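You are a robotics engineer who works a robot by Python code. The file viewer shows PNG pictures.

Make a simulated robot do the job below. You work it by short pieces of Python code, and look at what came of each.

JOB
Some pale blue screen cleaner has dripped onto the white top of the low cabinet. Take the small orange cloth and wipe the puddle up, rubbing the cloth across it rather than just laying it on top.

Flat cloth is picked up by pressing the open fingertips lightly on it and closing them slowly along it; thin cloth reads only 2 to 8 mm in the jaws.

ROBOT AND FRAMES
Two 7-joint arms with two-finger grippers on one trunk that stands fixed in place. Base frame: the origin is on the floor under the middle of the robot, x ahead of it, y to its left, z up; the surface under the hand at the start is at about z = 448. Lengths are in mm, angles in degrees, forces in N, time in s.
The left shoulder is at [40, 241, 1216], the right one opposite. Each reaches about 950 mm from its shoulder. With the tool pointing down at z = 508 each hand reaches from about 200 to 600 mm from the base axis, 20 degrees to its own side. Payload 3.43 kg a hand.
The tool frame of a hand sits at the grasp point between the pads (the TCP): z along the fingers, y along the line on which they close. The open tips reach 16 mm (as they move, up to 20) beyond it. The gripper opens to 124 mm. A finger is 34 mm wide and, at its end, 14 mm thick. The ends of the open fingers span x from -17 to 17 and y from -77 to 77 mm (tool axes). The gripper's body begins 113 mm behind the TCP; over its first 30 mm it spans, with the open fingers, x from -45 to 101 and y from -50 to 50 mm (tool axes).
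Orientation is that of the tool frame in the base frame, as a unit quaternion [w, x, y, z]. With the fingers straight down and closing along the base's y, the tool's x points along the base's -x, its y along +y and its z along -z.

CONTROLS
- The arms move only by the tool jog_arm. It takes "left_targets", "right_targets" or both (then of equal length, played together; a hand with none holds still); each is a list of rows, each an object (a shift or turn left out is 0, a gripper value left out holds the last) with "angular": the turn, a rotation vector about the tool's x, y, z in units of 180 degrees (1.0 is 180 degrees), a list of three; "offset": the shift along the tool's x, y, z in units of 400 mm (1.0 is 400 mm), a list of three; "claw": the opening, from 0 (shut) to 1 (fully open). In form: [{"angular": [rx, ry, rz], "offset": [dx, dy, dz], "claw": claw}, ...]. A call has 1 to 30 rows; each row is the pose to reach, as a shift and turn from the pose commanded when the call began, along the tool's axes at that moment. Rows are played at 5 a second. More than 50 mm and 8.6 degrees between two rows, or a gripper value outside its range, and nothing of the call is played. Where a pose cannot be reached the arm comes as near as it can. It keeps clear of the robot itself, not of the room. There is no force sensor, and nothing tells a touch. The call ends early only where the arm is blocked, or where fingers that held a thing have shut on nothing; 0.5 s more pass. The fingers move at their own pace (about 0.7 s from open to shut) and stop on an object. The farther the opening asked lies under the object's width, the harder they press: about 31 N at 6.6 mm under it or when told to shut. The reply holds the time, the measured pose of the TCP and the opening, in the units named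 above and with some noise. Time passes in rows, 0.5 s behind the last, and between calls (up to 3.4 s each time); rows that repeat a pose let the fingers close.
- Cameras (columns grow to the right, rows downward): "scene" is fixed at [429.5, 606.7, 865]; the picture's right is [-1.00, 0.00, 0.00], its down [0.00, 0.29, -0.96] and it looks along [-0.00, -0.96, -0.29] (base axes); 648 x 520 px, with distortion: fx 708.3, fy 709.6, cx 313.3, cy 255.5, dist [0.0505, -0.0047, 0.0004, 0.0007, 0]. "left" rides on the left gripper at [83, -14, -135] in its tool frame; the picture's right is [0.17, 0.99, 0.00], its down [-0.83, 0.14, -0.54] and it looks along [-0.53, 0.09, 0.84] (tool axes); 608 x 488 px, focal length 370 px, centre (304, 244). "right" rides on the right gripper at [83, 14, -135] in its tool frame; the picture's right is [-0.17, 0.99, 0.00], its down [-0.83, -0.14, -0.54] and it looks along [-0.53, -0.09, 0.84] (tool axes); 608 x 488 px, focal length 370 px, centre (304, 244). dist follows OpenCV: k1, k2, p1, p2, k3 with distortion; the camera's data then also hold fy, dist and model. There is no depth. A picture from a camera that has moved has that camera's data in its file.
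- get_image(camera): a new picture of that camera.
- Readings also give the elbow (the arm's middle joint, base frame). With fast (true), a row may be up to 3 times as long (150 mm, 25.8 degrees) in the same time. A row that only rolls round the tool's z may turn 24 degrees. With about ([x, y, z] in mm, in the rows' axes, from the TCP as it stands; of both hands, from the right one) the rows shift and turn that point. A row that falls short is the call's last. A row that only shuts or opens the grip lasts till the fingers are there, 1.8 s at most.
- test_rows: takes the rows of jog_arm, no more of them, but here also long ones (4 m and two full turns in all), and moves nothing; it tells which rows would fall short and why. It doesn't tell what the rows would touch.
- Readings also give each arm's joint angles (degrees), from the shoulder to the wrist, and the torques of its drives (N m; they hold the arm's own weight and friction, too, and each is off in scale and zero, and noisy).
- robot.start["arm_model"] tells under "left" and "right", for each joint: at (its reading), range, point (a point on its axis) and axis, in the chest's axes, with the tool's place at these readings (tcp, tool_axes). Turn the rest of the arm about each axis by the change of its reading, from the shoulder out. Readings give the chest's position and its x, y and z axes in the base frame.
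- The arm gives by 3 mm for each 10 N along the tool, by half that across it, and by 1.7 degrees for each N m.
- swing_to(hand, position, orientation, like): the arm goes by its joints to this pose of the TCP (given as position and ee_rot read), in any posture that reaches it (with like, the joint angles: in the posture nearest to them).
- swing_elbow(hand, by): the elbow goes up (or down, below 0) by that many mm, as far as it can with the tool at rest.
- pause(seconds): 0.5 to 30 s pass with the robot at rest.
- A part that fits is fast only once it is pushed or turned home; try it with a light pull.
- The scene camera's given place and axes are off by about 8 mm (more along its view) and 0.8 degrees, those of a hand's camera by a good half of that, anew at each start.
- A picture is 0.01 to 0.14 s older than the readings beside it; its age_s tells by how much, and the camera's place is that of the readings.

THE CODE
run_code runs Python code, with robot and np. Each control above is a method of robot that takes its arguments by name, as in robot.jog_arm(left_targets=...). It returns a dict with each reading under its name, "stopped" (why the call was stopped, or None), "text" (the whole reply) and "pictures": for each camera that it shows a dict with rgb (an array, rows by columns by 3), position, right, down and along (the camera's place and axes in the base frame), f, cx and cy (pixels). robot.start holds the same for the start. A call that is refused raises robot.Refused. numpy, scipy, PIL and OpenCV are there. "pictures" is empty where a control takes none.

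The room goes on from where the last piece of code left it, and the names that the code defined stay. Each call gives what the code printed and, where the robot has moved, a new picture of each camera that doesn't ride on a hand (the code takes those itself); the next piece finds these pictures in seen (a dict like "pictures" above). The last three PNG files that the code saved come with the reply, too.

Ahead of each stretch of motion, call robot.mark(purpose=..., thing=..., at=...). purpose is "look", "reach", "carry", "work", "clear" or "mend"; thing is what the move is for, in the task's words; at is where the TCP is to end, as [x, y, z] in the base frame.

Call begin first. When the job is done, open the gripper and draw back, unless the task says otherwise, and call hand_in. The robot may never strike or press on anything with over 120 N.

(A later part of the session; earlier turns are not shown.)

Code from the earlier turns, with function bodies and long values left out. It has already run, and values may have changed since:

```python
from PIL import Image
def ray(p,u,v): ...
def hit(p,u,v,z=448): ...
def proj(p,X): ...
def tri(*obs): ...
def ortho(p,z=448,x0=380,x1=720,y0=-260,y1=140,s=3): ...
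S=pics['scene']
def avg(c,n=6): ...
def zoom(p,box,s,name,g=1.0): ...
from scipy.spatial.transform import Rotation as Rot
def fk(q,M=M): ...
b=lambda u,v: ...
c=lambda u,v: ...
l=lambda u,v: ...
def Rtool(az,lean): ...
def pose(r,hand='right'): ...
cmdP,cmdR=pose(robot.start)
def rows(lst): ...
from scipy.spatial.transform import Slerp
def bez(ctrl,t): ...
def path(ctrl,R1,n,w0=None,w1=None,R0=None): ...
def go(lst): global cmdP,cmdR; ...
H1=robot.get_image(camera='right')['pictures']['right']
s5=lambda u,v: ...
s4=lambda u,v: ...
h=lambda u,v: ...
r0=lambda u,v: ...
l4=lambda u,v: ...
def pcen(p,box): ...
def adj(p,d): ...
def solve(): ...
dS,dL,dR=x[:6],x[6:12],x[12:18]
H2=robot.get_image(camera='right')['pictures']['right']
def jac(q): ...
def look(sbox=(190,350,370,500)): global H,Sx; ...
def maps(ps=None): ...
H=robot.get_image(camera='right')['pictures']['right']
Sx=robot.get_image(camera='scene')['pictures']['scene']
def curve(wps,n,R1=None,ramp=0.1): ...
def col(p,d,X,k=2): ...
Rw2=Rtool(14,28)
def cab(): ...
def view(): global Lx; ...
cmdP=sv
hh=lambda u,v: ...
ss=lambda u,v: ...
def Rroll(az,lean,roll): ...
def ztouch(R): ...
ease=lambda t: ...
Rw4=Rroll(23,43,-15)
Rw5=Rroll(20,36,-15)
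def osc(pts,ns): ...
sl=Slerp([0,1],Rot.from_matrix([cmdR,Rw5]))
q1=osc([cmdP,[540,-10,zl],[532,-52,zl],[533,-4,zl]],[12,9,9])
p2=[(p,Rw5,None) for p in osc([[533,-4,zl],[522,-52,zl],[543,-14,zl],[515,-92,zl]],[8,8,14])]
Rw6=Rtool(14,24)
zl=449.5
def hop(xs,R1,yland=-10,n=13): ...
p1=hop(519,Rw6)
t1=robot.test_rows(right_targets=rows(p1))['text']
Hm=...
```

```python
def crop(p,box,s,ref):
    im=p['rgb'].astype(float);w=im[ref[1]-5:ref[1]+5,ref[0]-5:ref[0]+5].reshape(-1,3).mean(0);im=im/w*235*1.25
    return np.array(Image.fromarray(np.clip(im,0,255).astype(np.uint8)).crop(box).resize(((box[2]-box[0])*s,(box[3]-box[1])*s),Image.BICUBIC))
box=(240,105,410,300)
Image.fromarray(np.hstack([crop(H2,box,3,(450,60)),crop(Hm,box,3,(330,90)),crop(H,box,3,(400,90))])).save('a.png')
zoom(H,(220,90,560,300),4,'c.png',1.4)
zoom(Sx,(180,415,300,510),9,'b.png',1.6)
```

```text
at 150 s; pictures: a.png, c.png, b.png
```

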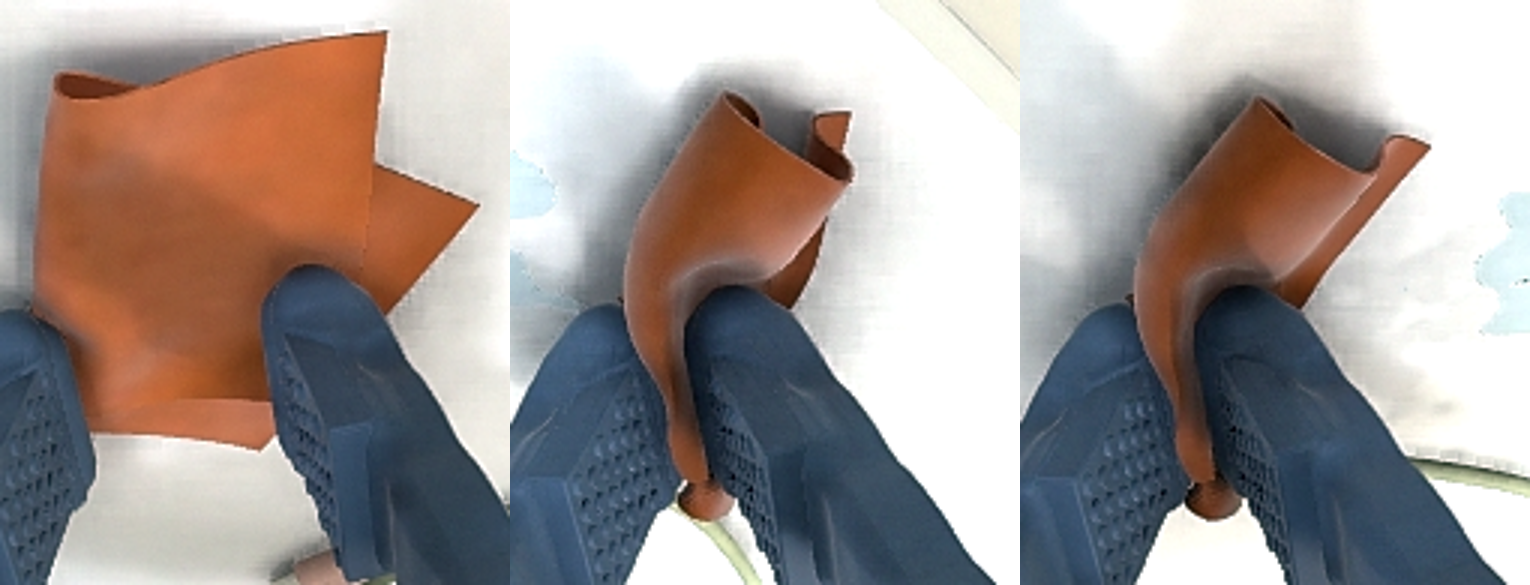

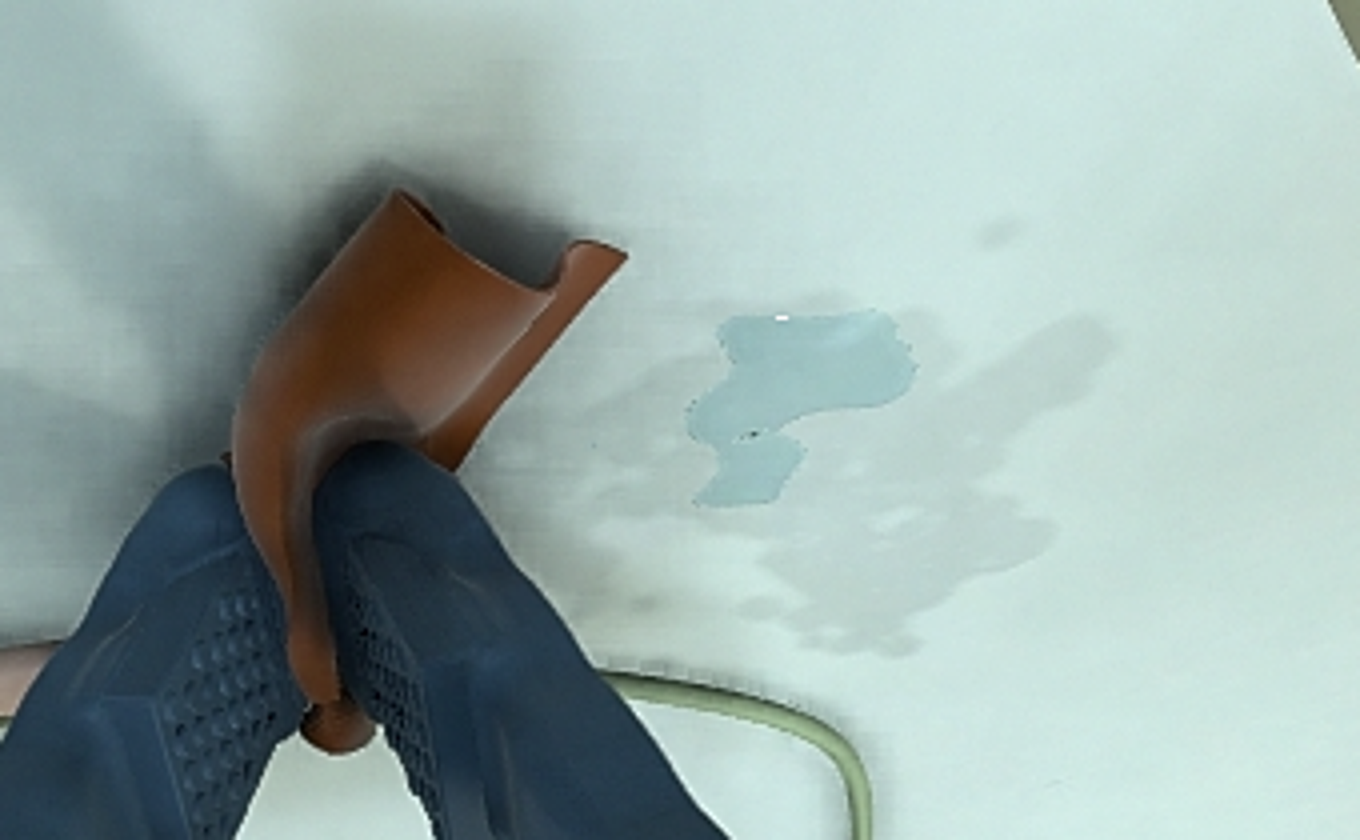

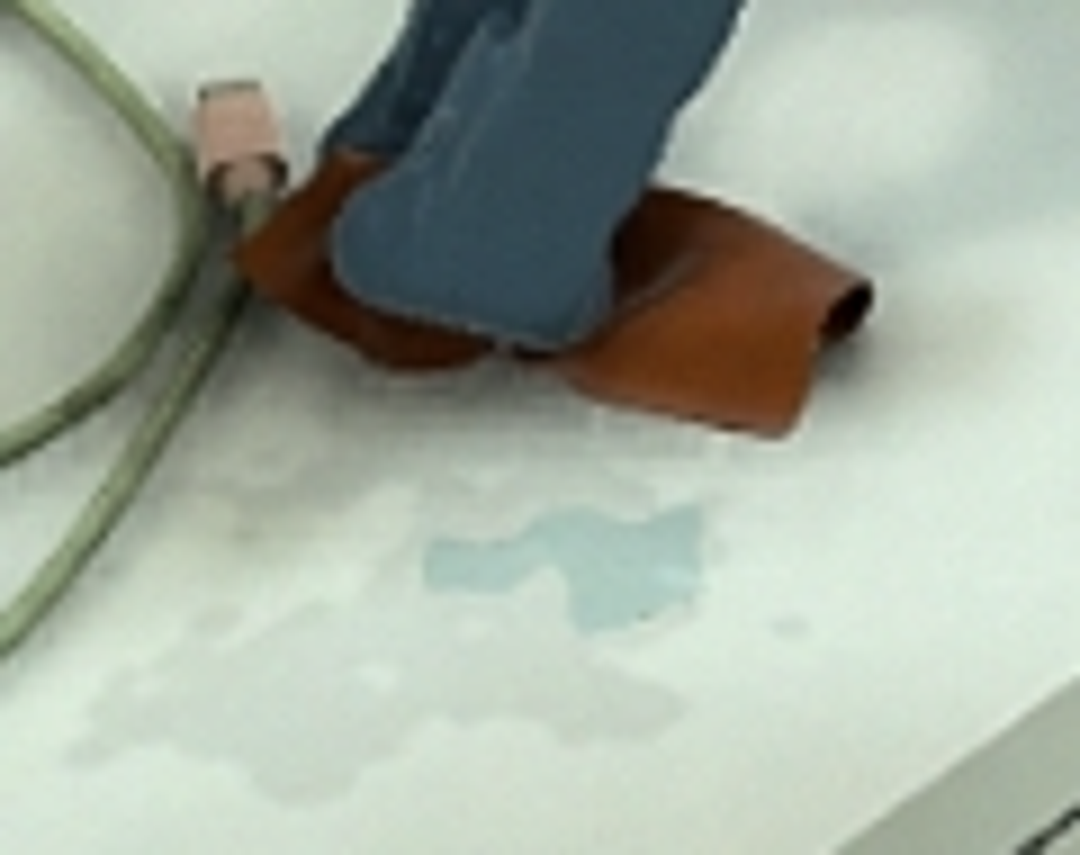

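```python
zl=452.8
q=curve([cmdP,[515,-85,458],[521,-55,458],[523,-32,zl]],10,Rw2,ramp=.2)
def circ(n0,n1,per=14):
    return [(np.array([516+7*np.cos(2*np.pi*i/per),-32+8*np.sin(2*np.pi*i/per),zl]),Rw2,None) for i in range(n0,n1)]
robot.mark(purpose='work',thing='puddle of screen cleaner',at=[509,-35,zl])
r=go(q+circ(1,21))
Hm=robot.get_image(camera='right')['pictures']['right']
r=go(circ(21,51))
look();maps();zoom(H,(130,70,608,350),2,'c.png',1.4)
```

```text
stopped None cmd [509.7 -28.5 452.8]
clock 156.7
right_position [509.3, -29.7, 453.9]
right_ee_rot [0.238, -0.116, 0.964, 0.026]
right_gripper_width 2.7
right_joint angles [27.4, 2.3, -72.2, 40.0, 15.1, -37.4, 65.0]
right_joint torques [12.88, -4.03, 3.84, 5.7, -0.28, -0.01, -0.17]
stopped None cmd [509.7 -35.5 452.8]
clock 163.3
right_position [511.0, -35.5, 453.4]
right_ee_rot [0.238, -0.116, 0.964, 0.026]
right_gripper_width 2.7
right_joint angles [27.7, 3.2, -73.3, 40.8, 15.8, -37.3, 65.5]
right_joint torques [12.72, -3.19, 4.27, 5.45, -0.22, -0.05, -0.2]
at 163 s; pictures: scene, a.png, b.png, c.png
```

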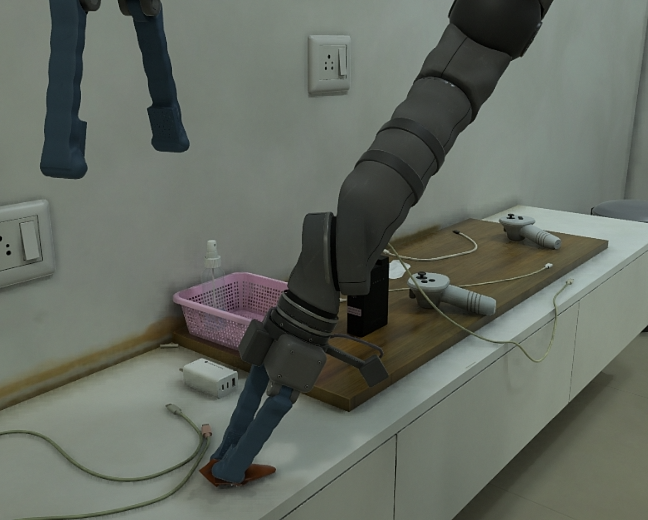

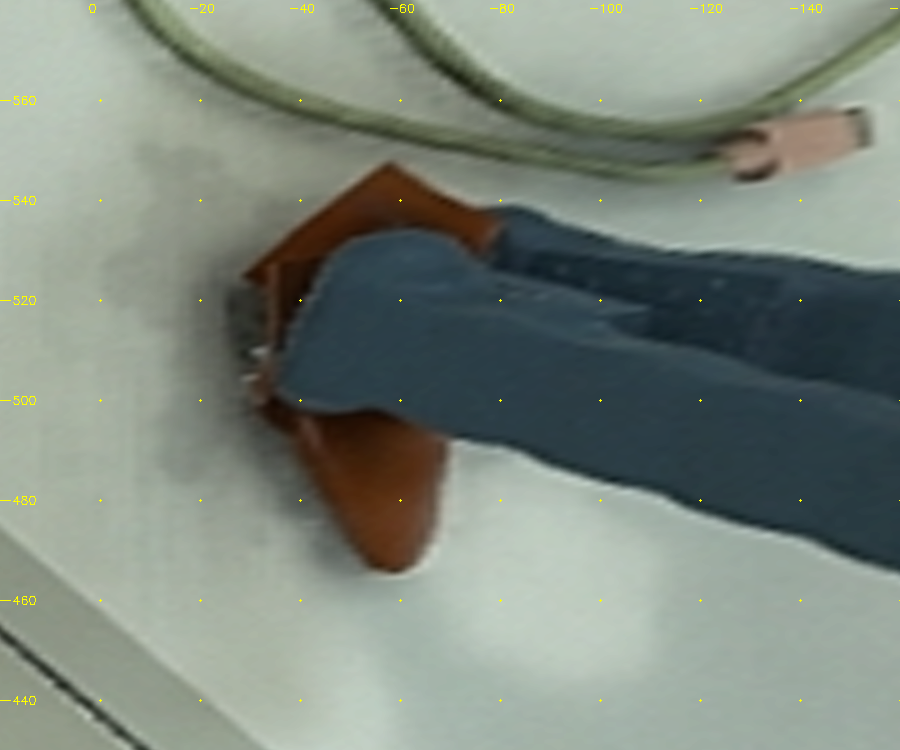

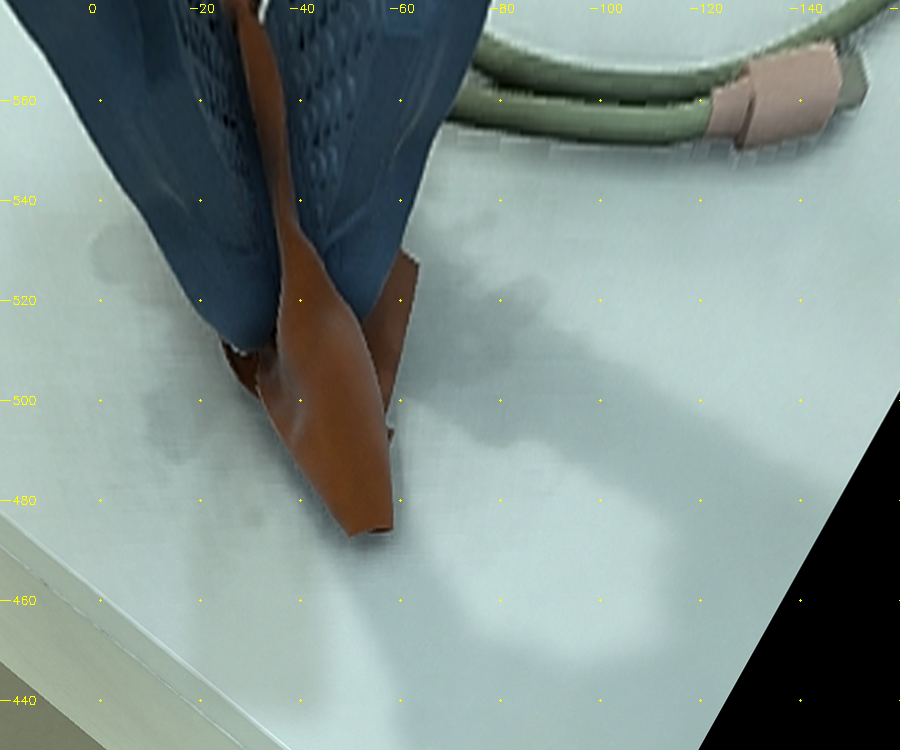

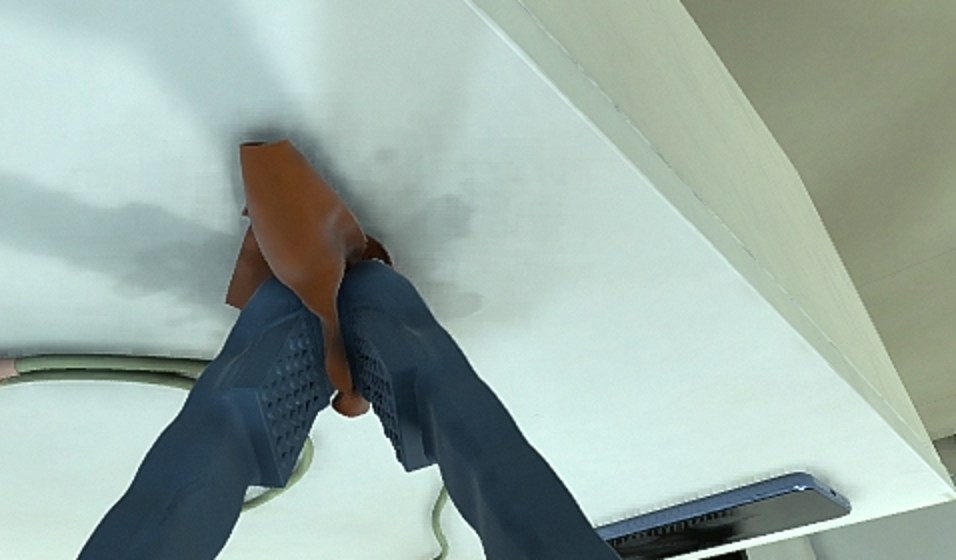

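```python
robot.mark(purpose='work',thing='puddle of screen cleaner',at=[505,-100,zl])
robot.pause(seconds=8)
r=go(curve([cmdP,[512,-55,zl],[509,-78,zl],[505,-100,zl]],20,ramp=.15))
look();maps();zoom(H,(220,90,560,300),4,'c.png',1.4)
```

```text
stopped None cmd [ 505.  -100.   452.8]
clock 175.7
right_position [505.0, -100.5, 454.9]
right_ee_rot [0.238, -0.116, 0.964, 0.026]
right_gripper_width 2.7
right_joint angles [25.8, 12.7, -72.0, 50.2, 18.1, -37.3, 62.8]
right_joint torques [12.22, -0.64, 4.81, 5.8, -0.21, 0.11, -0.09]
at 176 s; pictures: scene, a.png, b.png, c.png
```

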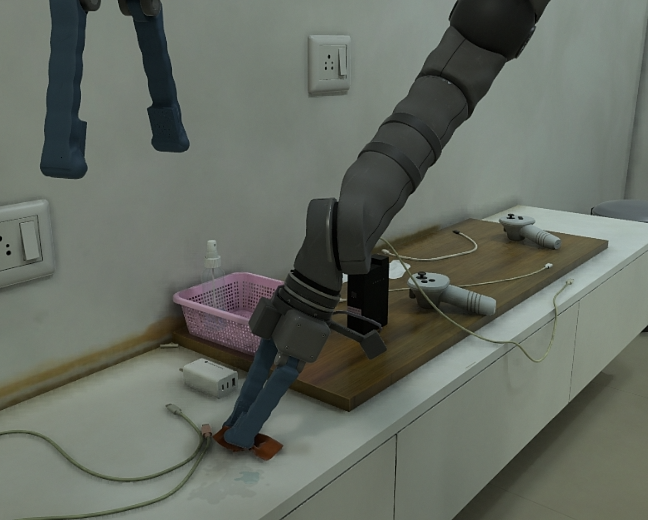

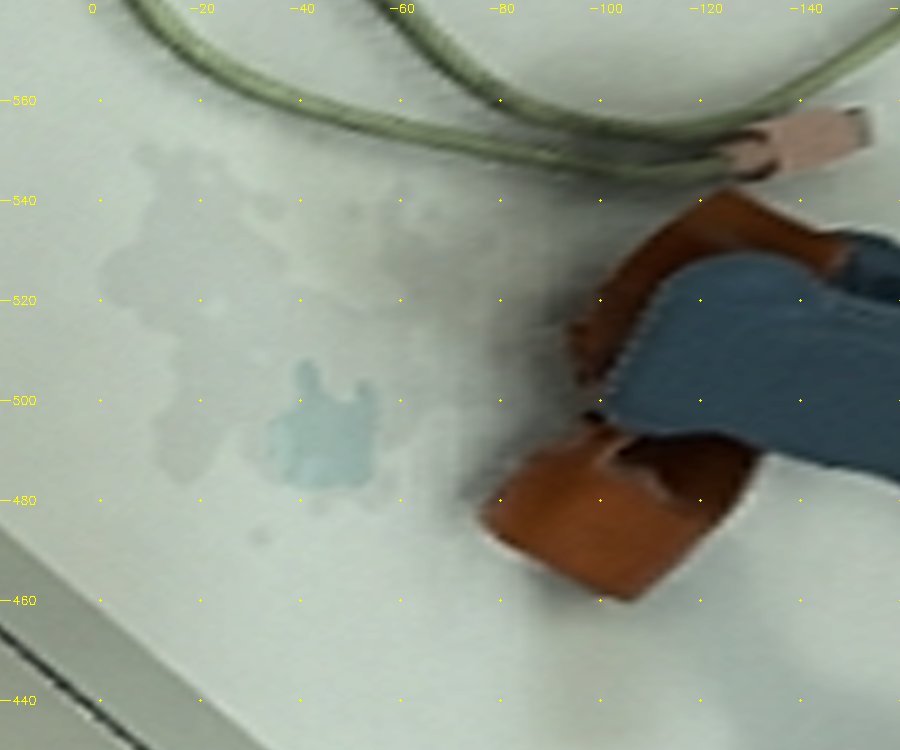

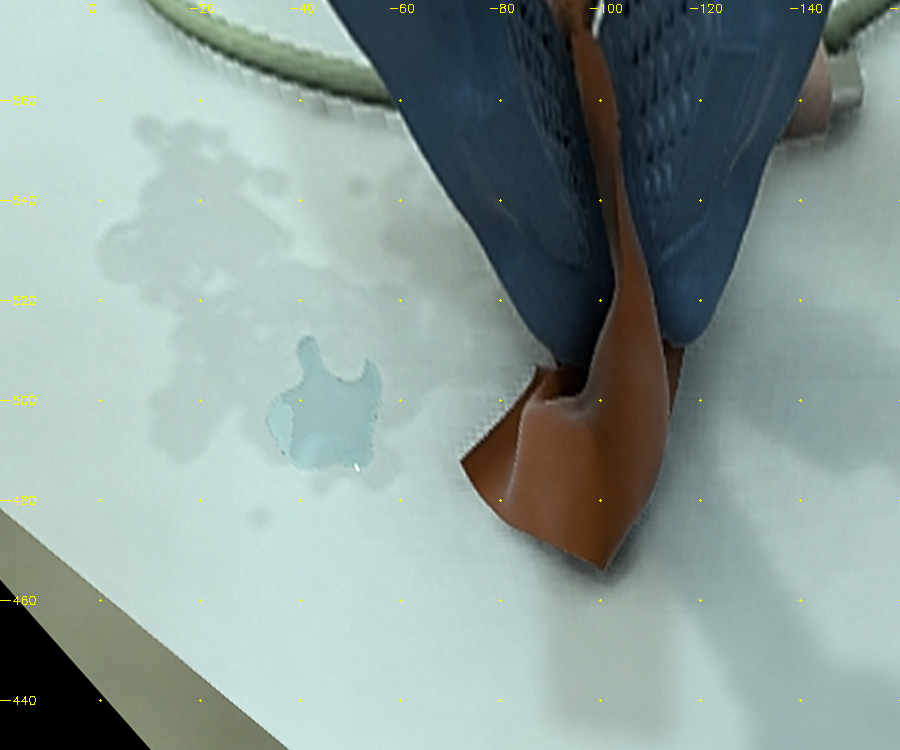

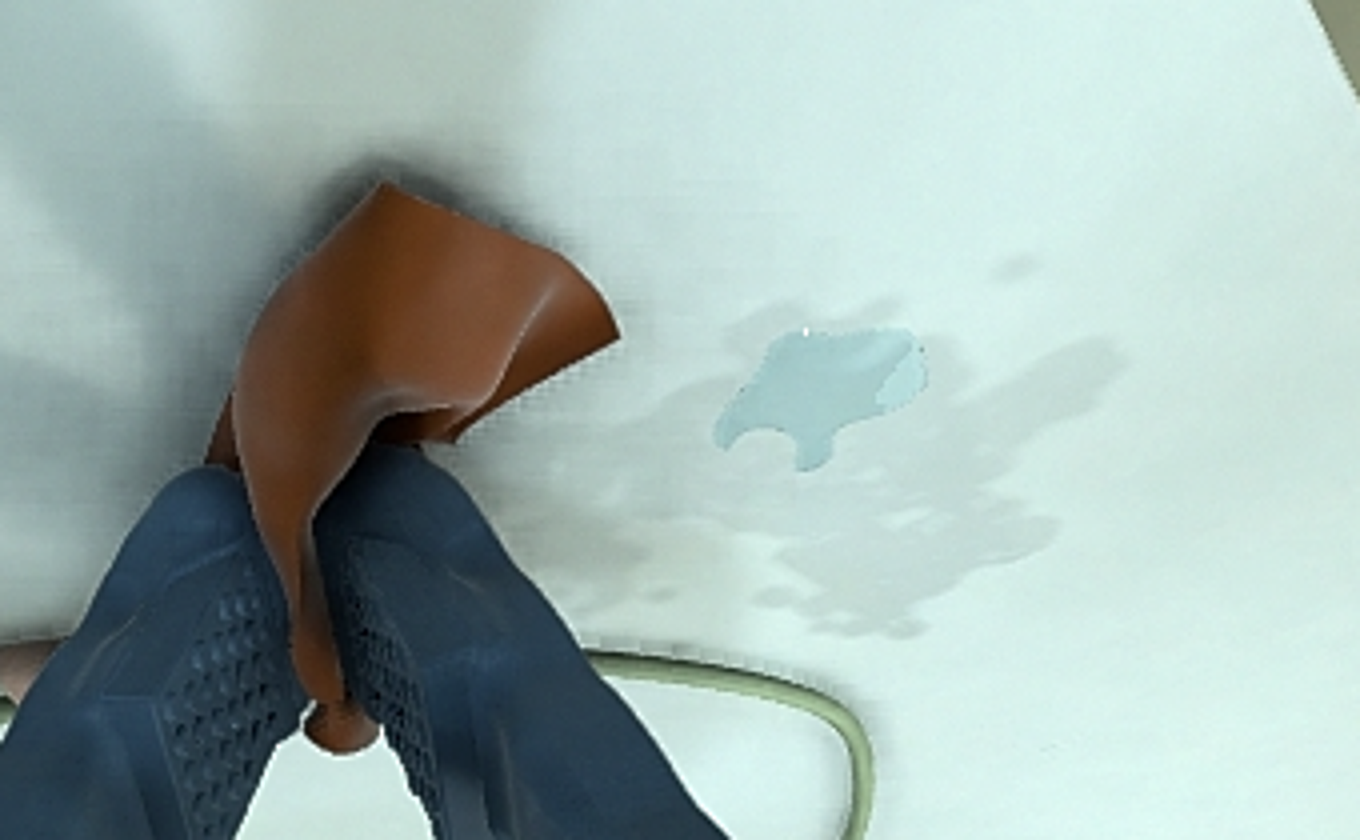

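```python
zl=451.8
q=curve([cmdP,[503,-75,453.5],[506,-42,zl]],8,Rw2,ramp=.2)
def circ(n0,n1,per=14):
    return [(np.array([497+9*np.cos(2*np.pi*i/per),-42+10*np.sin(2*np.pi*i/per),zl]),Rw2,None) for i in range(n0,n1)]
robot.mark(purpose='work',thing='puddle of screen cleaner',at=[490,-100,zl])
r=go(q+circ(1,23))
cc=circ(23,38);sv=cmdP.copy();cmdP=cc[-1][0];ex=curve([cmdP,[491,-70,zl],[490,-100,zl]],15,ramp=.1);cmdP=sv
r=go(cc+ex)
look();maps();zoom(H,(220,90,560,300),4,'c.png',1.4)
```

```text
stopped None cmd [488.9 -46.3 451.8]
clock 182.3
right_position [488.3, -47.2, 452.1]
right_ee_rot [0.238, -0.116, 0.964, 0.026]
right_gripper_width 2.7
right_joint angles [24.3, 7.0, -70.9, 48.2, 13.4, -40.6, 66.9]
right_joint torques [11.78, -2.93, 3.59, 5.87, -0.35, 0.04, -0.19]
stopped None cmd [ 490.  -100.   451.8]
clock 189.0
right_position [489.2, -102.1, 452.5]
right_ee_rot [0.238, -0.116, 0.964, 0.026]
right_gripper_width 2.7
right_joint angles [24.4, 14.3, -72.8, 53.4, 16.2, -38.6, 65.9]
right_joint torques [12.99, 0.27, 4.1, 4.93, -0.24, 0.08, -0.21]
at 190 s; pictures: scene, a.png, b.png, c.png
```

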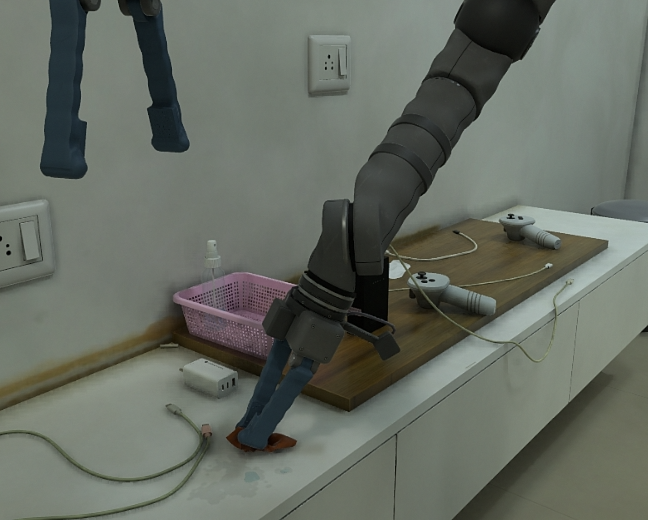

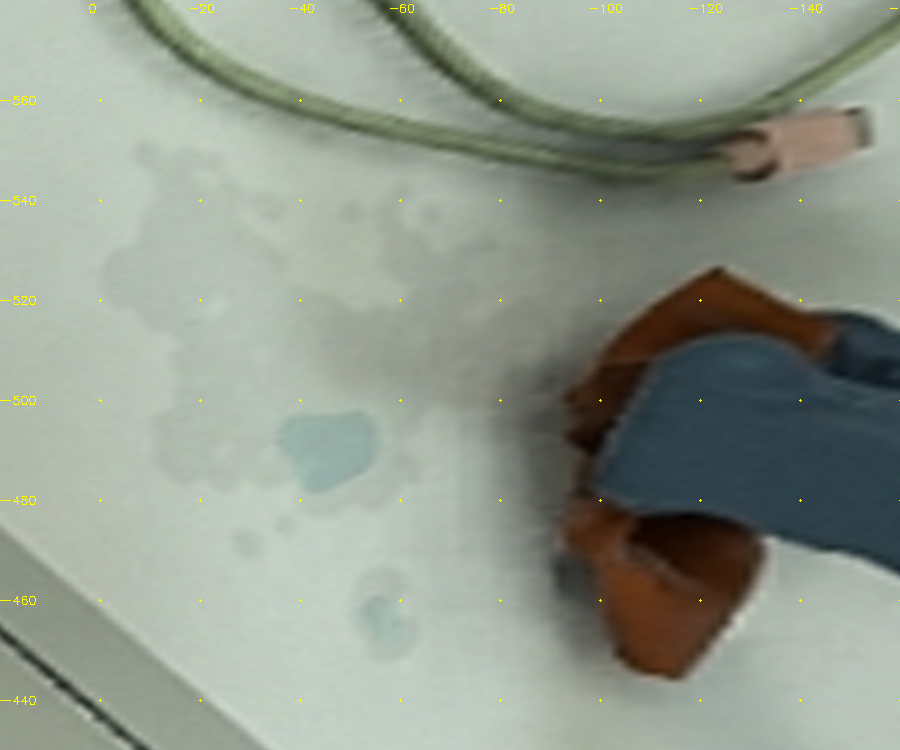

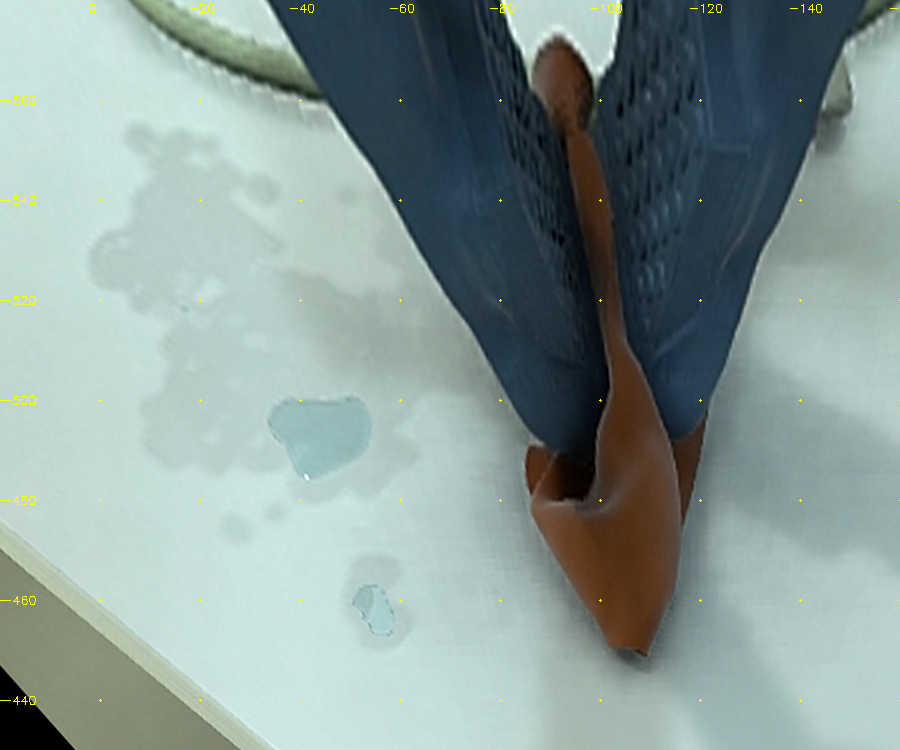

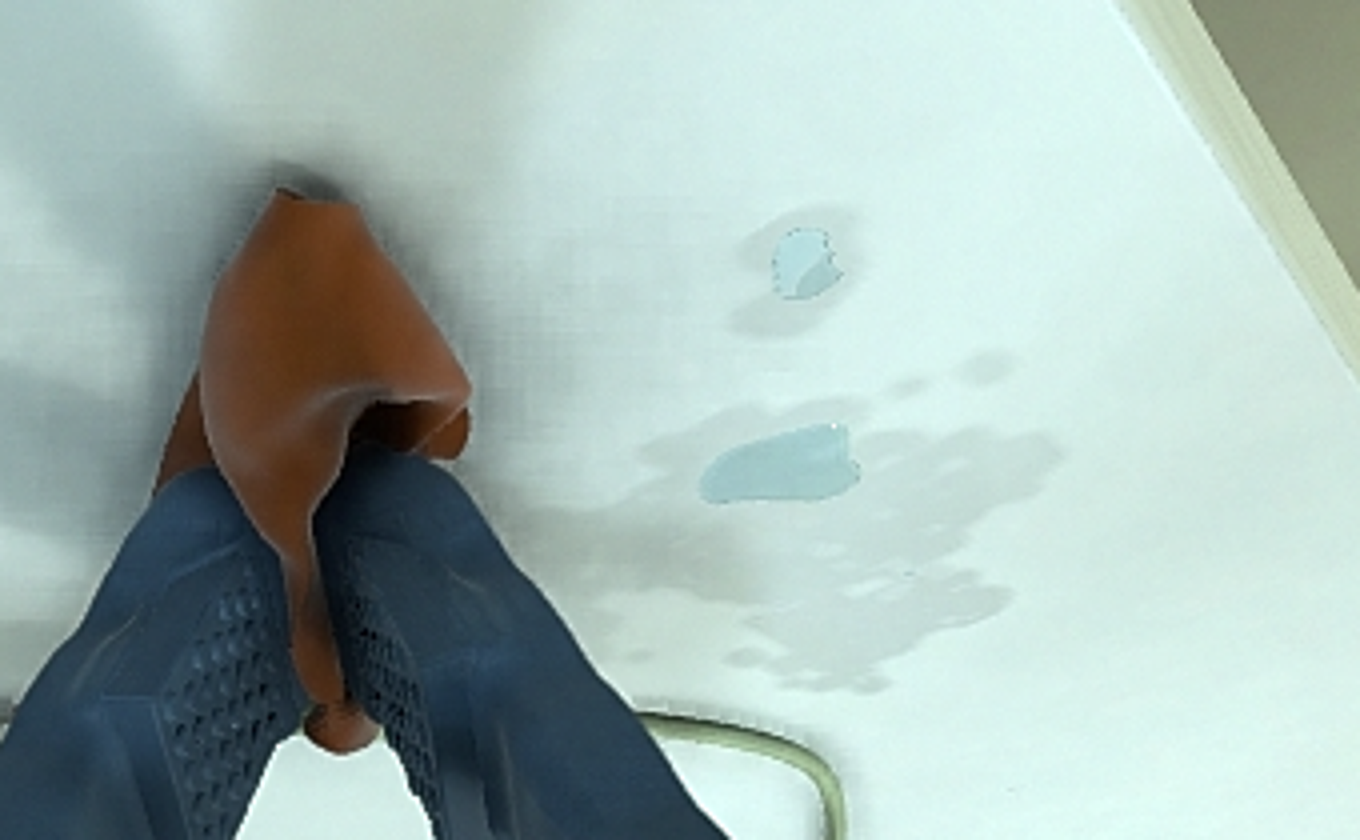

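```python
def rb(p,d,X,ref): 
    a=col(p,d,X,1)/col(p,d,ref,2);return round(float(-np.log(a[0]/a[2])),3)
print('tint',rb(Sx,dS,(490,-45),(470,-45)),rb(S,dS,(495,-48),(470,-45)),rb(H,dR,(493,-44),(472,-48)),rb(H,dR,(458,-55),(472,-48)),rb(H1,dR,(495,-48),(470,-45)))
Hb=H
zl=451.0
q=osc([cmdP,[497,-32,zl],[501,-48,zl],[494,-30,zl]],[14,8,8])
robot.mark(purpose='work',thing='puddle of screen cleaner',at=[494,-30,zl])
r=go([(p,Rw2,10) for p in q])
look();zoom(H,(220,90,560,300),4,'c.png',1.4)
```

```text
tint 0.103 0.187 0.108 0.082 0.2
stopped None cmd [494. -30. 451.]
clock 197.0
right_position [493.1, -31.5, 452.8]
right_ee_rot [0.238, -0.116, 0.964, 0.026]
right_gripper_width 9.5
right_joint angles [25.7, 4.3, -72.8, 44.4, 13.4, -39.6, 68.2]
right_joint torques [13.34, -3.81, 3.59, 4.98, -0.27, 0.09, -0.13]
at 197 s; pictures: scene, a.png, b.png, c.png
```

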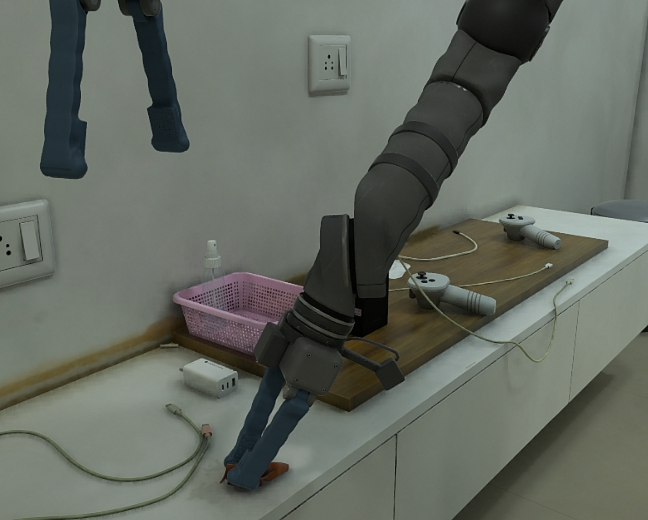

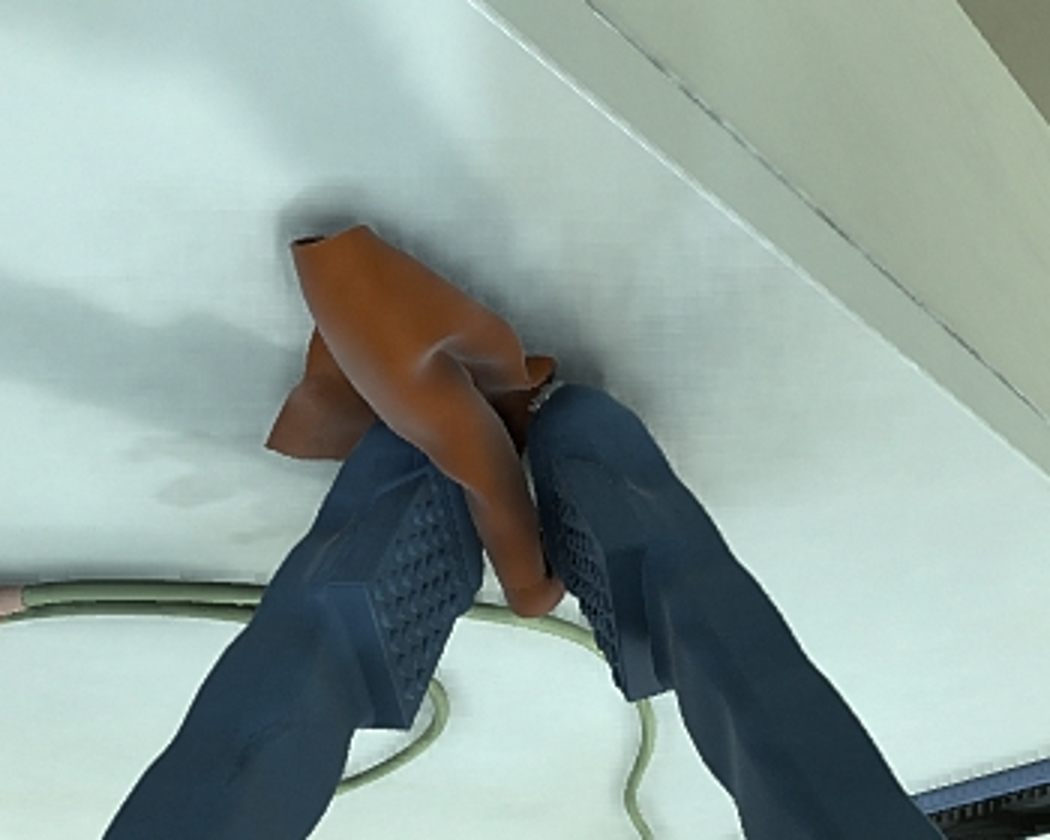

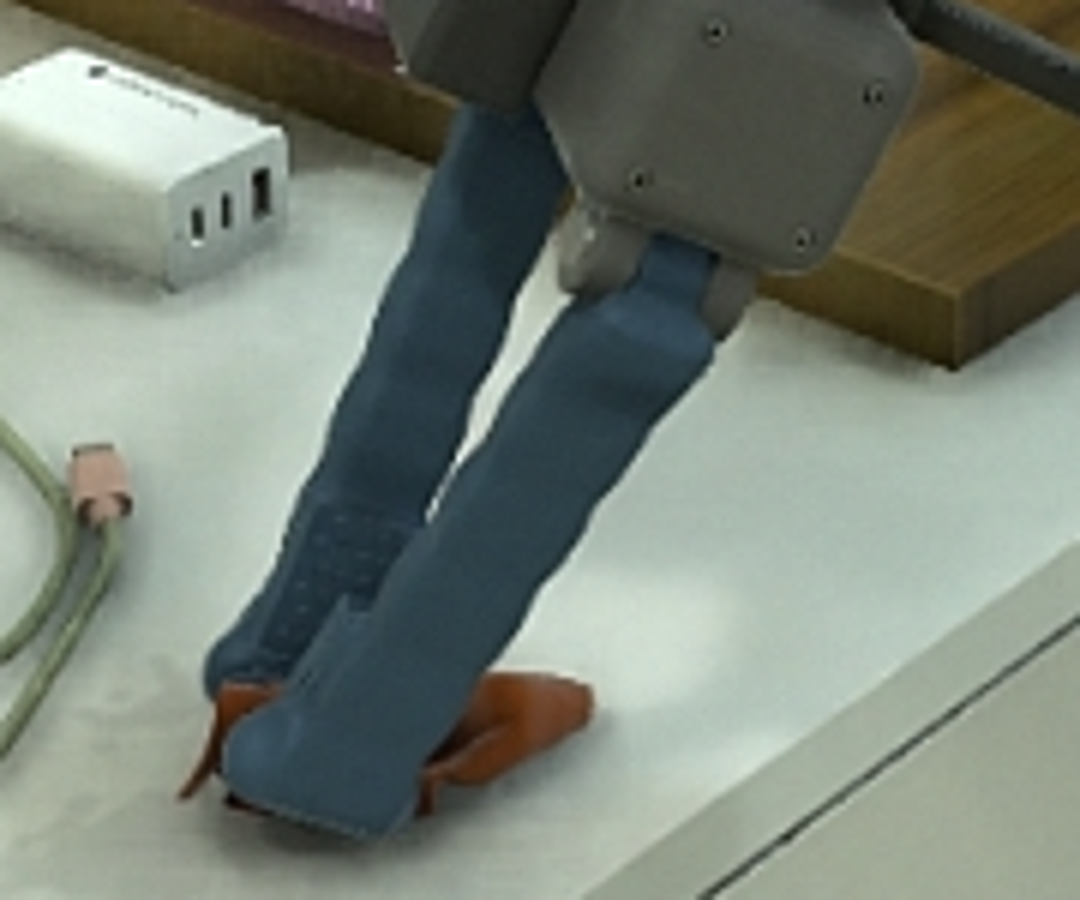

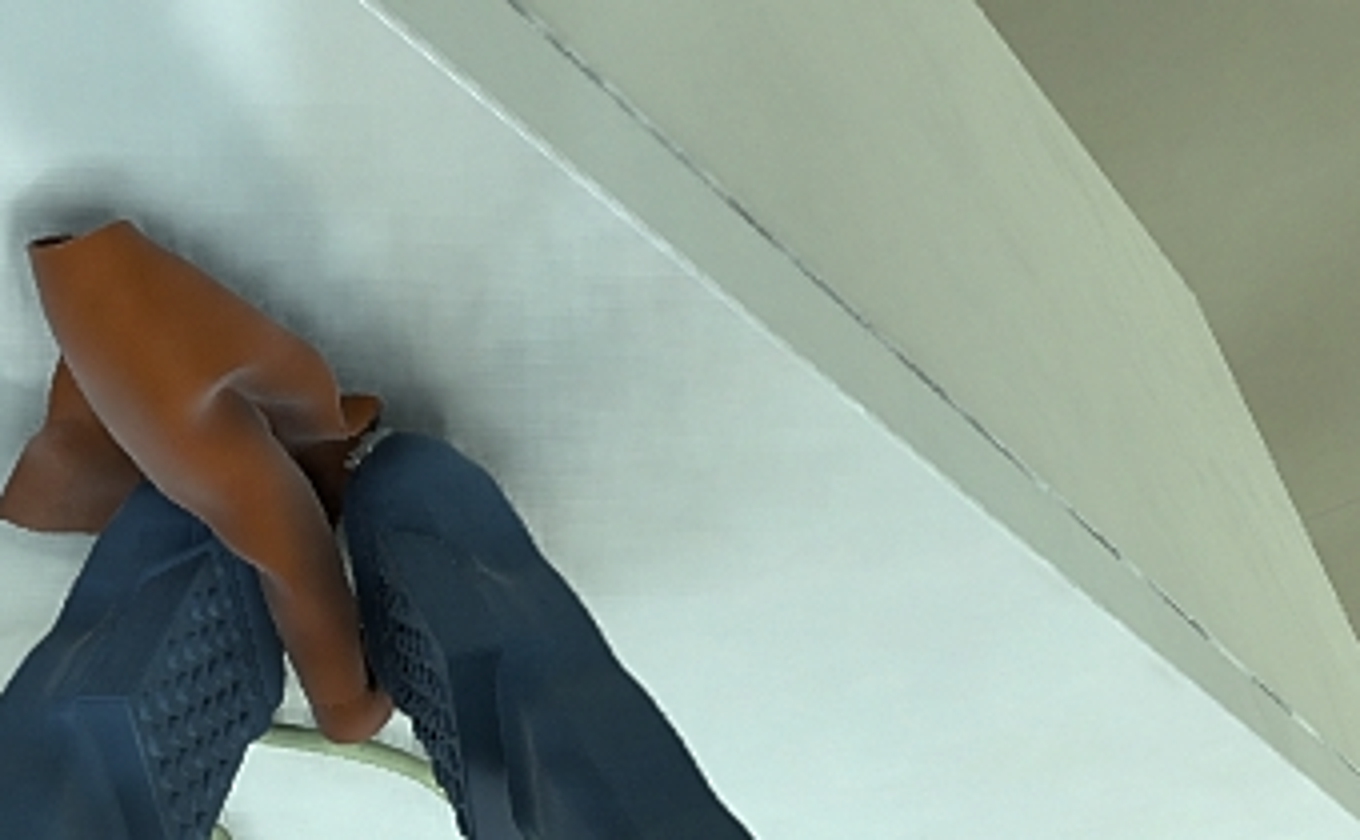

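```python
q=osc([cmdP,[496,-50,zl],[490,-32,zl]],[7,7]);sv=cmdP.copy();cmdP=q[-1]
ex=curve([cmdP,[487,-55,zl],[486,-80,zl],[486,-102,zl]],16,ramp=.2);cmdP=sv
robot.mark(purpose='work',thing='puddle of screen cleaner',at=[486,-102,zl])
r=go([(p,Rw2,None) for p in q]+ex)
look();maps();zoom(H,(180,90,520,300),4,'c.png',1.4)
```

```text
stopped None cmd [ 486. -102.  451.]
clock 203.3
right_position [487.5, -101.9, 451.7]
right_ee_rot [0.238, -0.116, 0.964, 0.026]
right_gripper_width 9.5
right_joint angles [24.1, 14.6, -72.8, 54.0, 15.8, -38.7, 66.4]
right_joint torques [11.78, 0.04, 4.48, 5.29, -0.22, 0.0, -0.14]
at 203 s; pictures: scene, a.png, b.png, c.png
```

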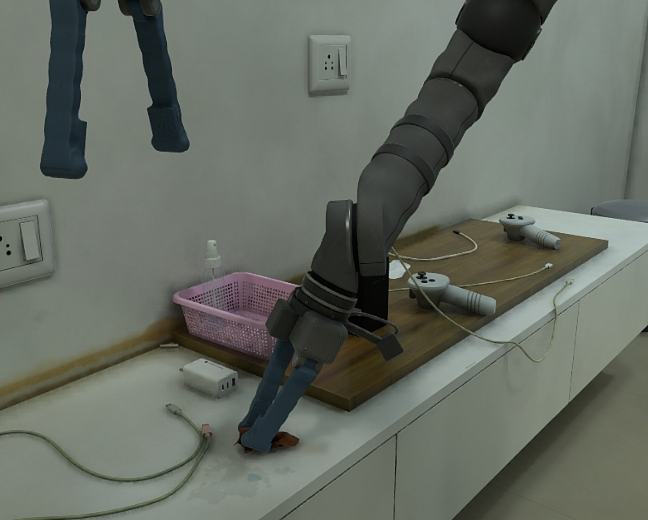

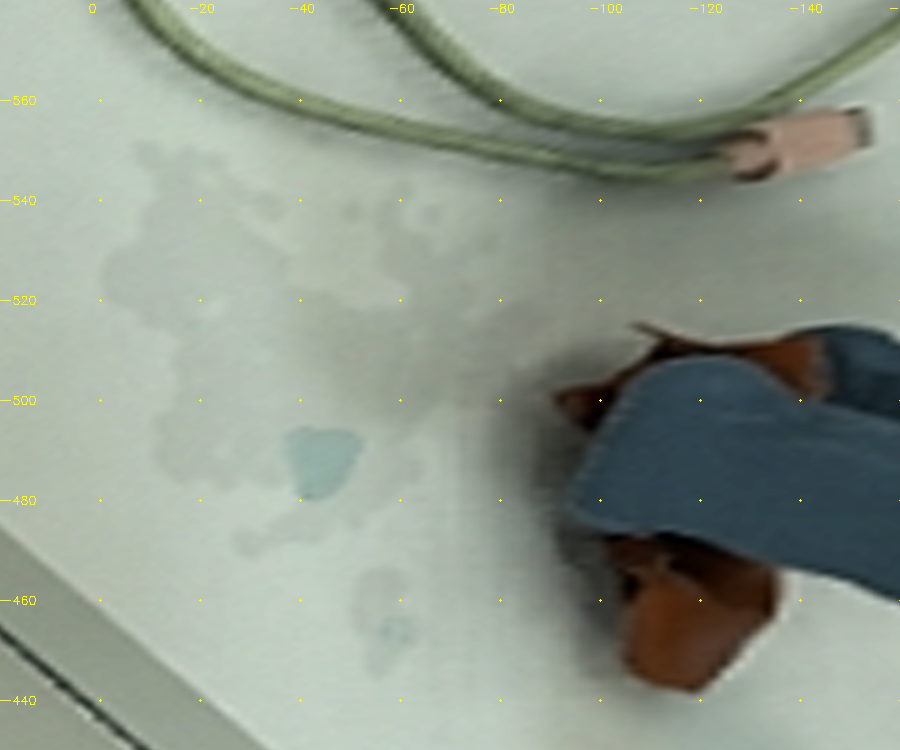

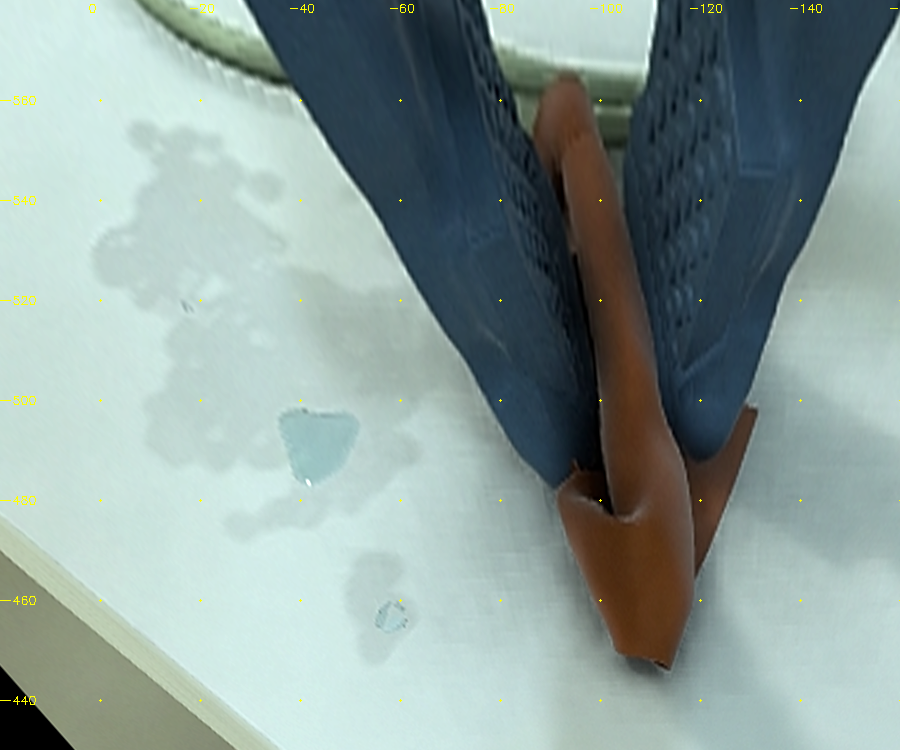

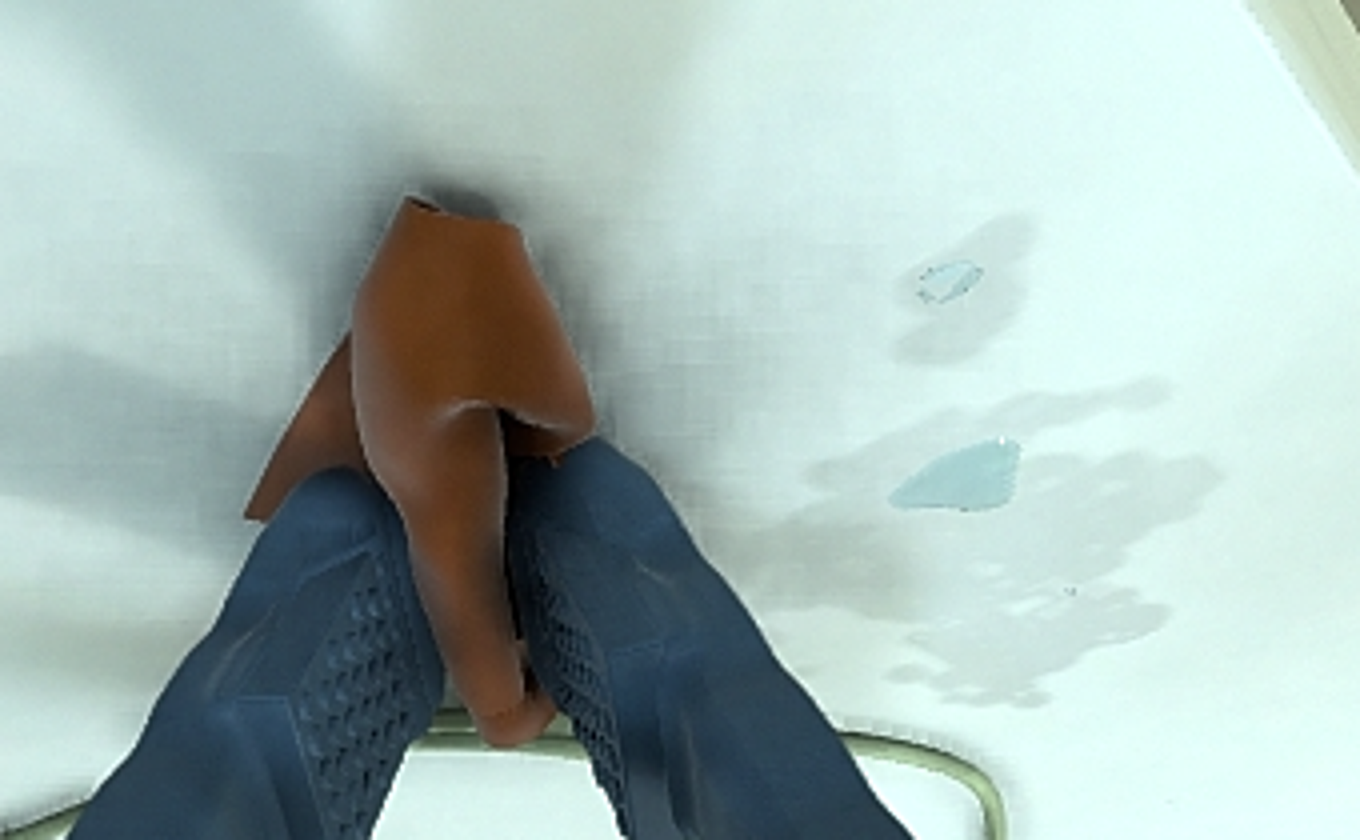

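```python
zl=450.7
q=curve([cmdP,[492,-65,zl],[498,-27,zl]],9,ramp=.2)
def circ(n0,n1,per=10):
    return [(np.array([491+7*np.cos(2*np.pi*i/per),-27+8*np.sin(2*np.pi*i/per),zl]),Rw2,None) for i in range(n0,n1)]
robot.mark(purpose='work',thing='puddle of screen cleaner',at=[484,-104,zl])
r=go(q+circ(1,22))
Hm=robot.get_image(camera='right')['pictures']['right']
cc=circ(22,36);sv=cmdP.copy();cmdP=cc[-1][0];ex=curve([cmdP,[487,-60,zl],[484,-104,zl]],16,ramp=.1);cmdP=sv
r=go(cc+ex)
look();maps();zoom(H,(180,90,520,300),4,'c.png',1.4)
```

```text
stopped None cmd [496.7 -22.3 450.7]
clock 209.8
right_position [497.6, -24.3, 453.3]
right_ee_rot [0.238, -0.116, 0.964, 0.026]
right_gripper_width 9.5
right_joint angles [25.8, 2.6, -71.6, 42.4, 13.0, -39.2, 67.0]
right_joint torques [12.32, -4.97, 3.51, 5.17, -0.37, 0.0, -0.06]
stopped None cmd [ 484.  -104.   450.7]
clock 216.1
right_position [485.8, -104.8, 451.5]
right_ee_rot [0.238, -0.116, 0.964, 0.026]
right_gripper_width 9.5
right_joint angles [24.0, 14.9, -73.0, 54.4, 15.6, -38.8, 66.8]
right_joint torques [11.79, -0.1, 4.36, 5.0, -0.2, 0.05, -0.2]
at 216 s; pictures: scene, a.png, b.png, c.png
```

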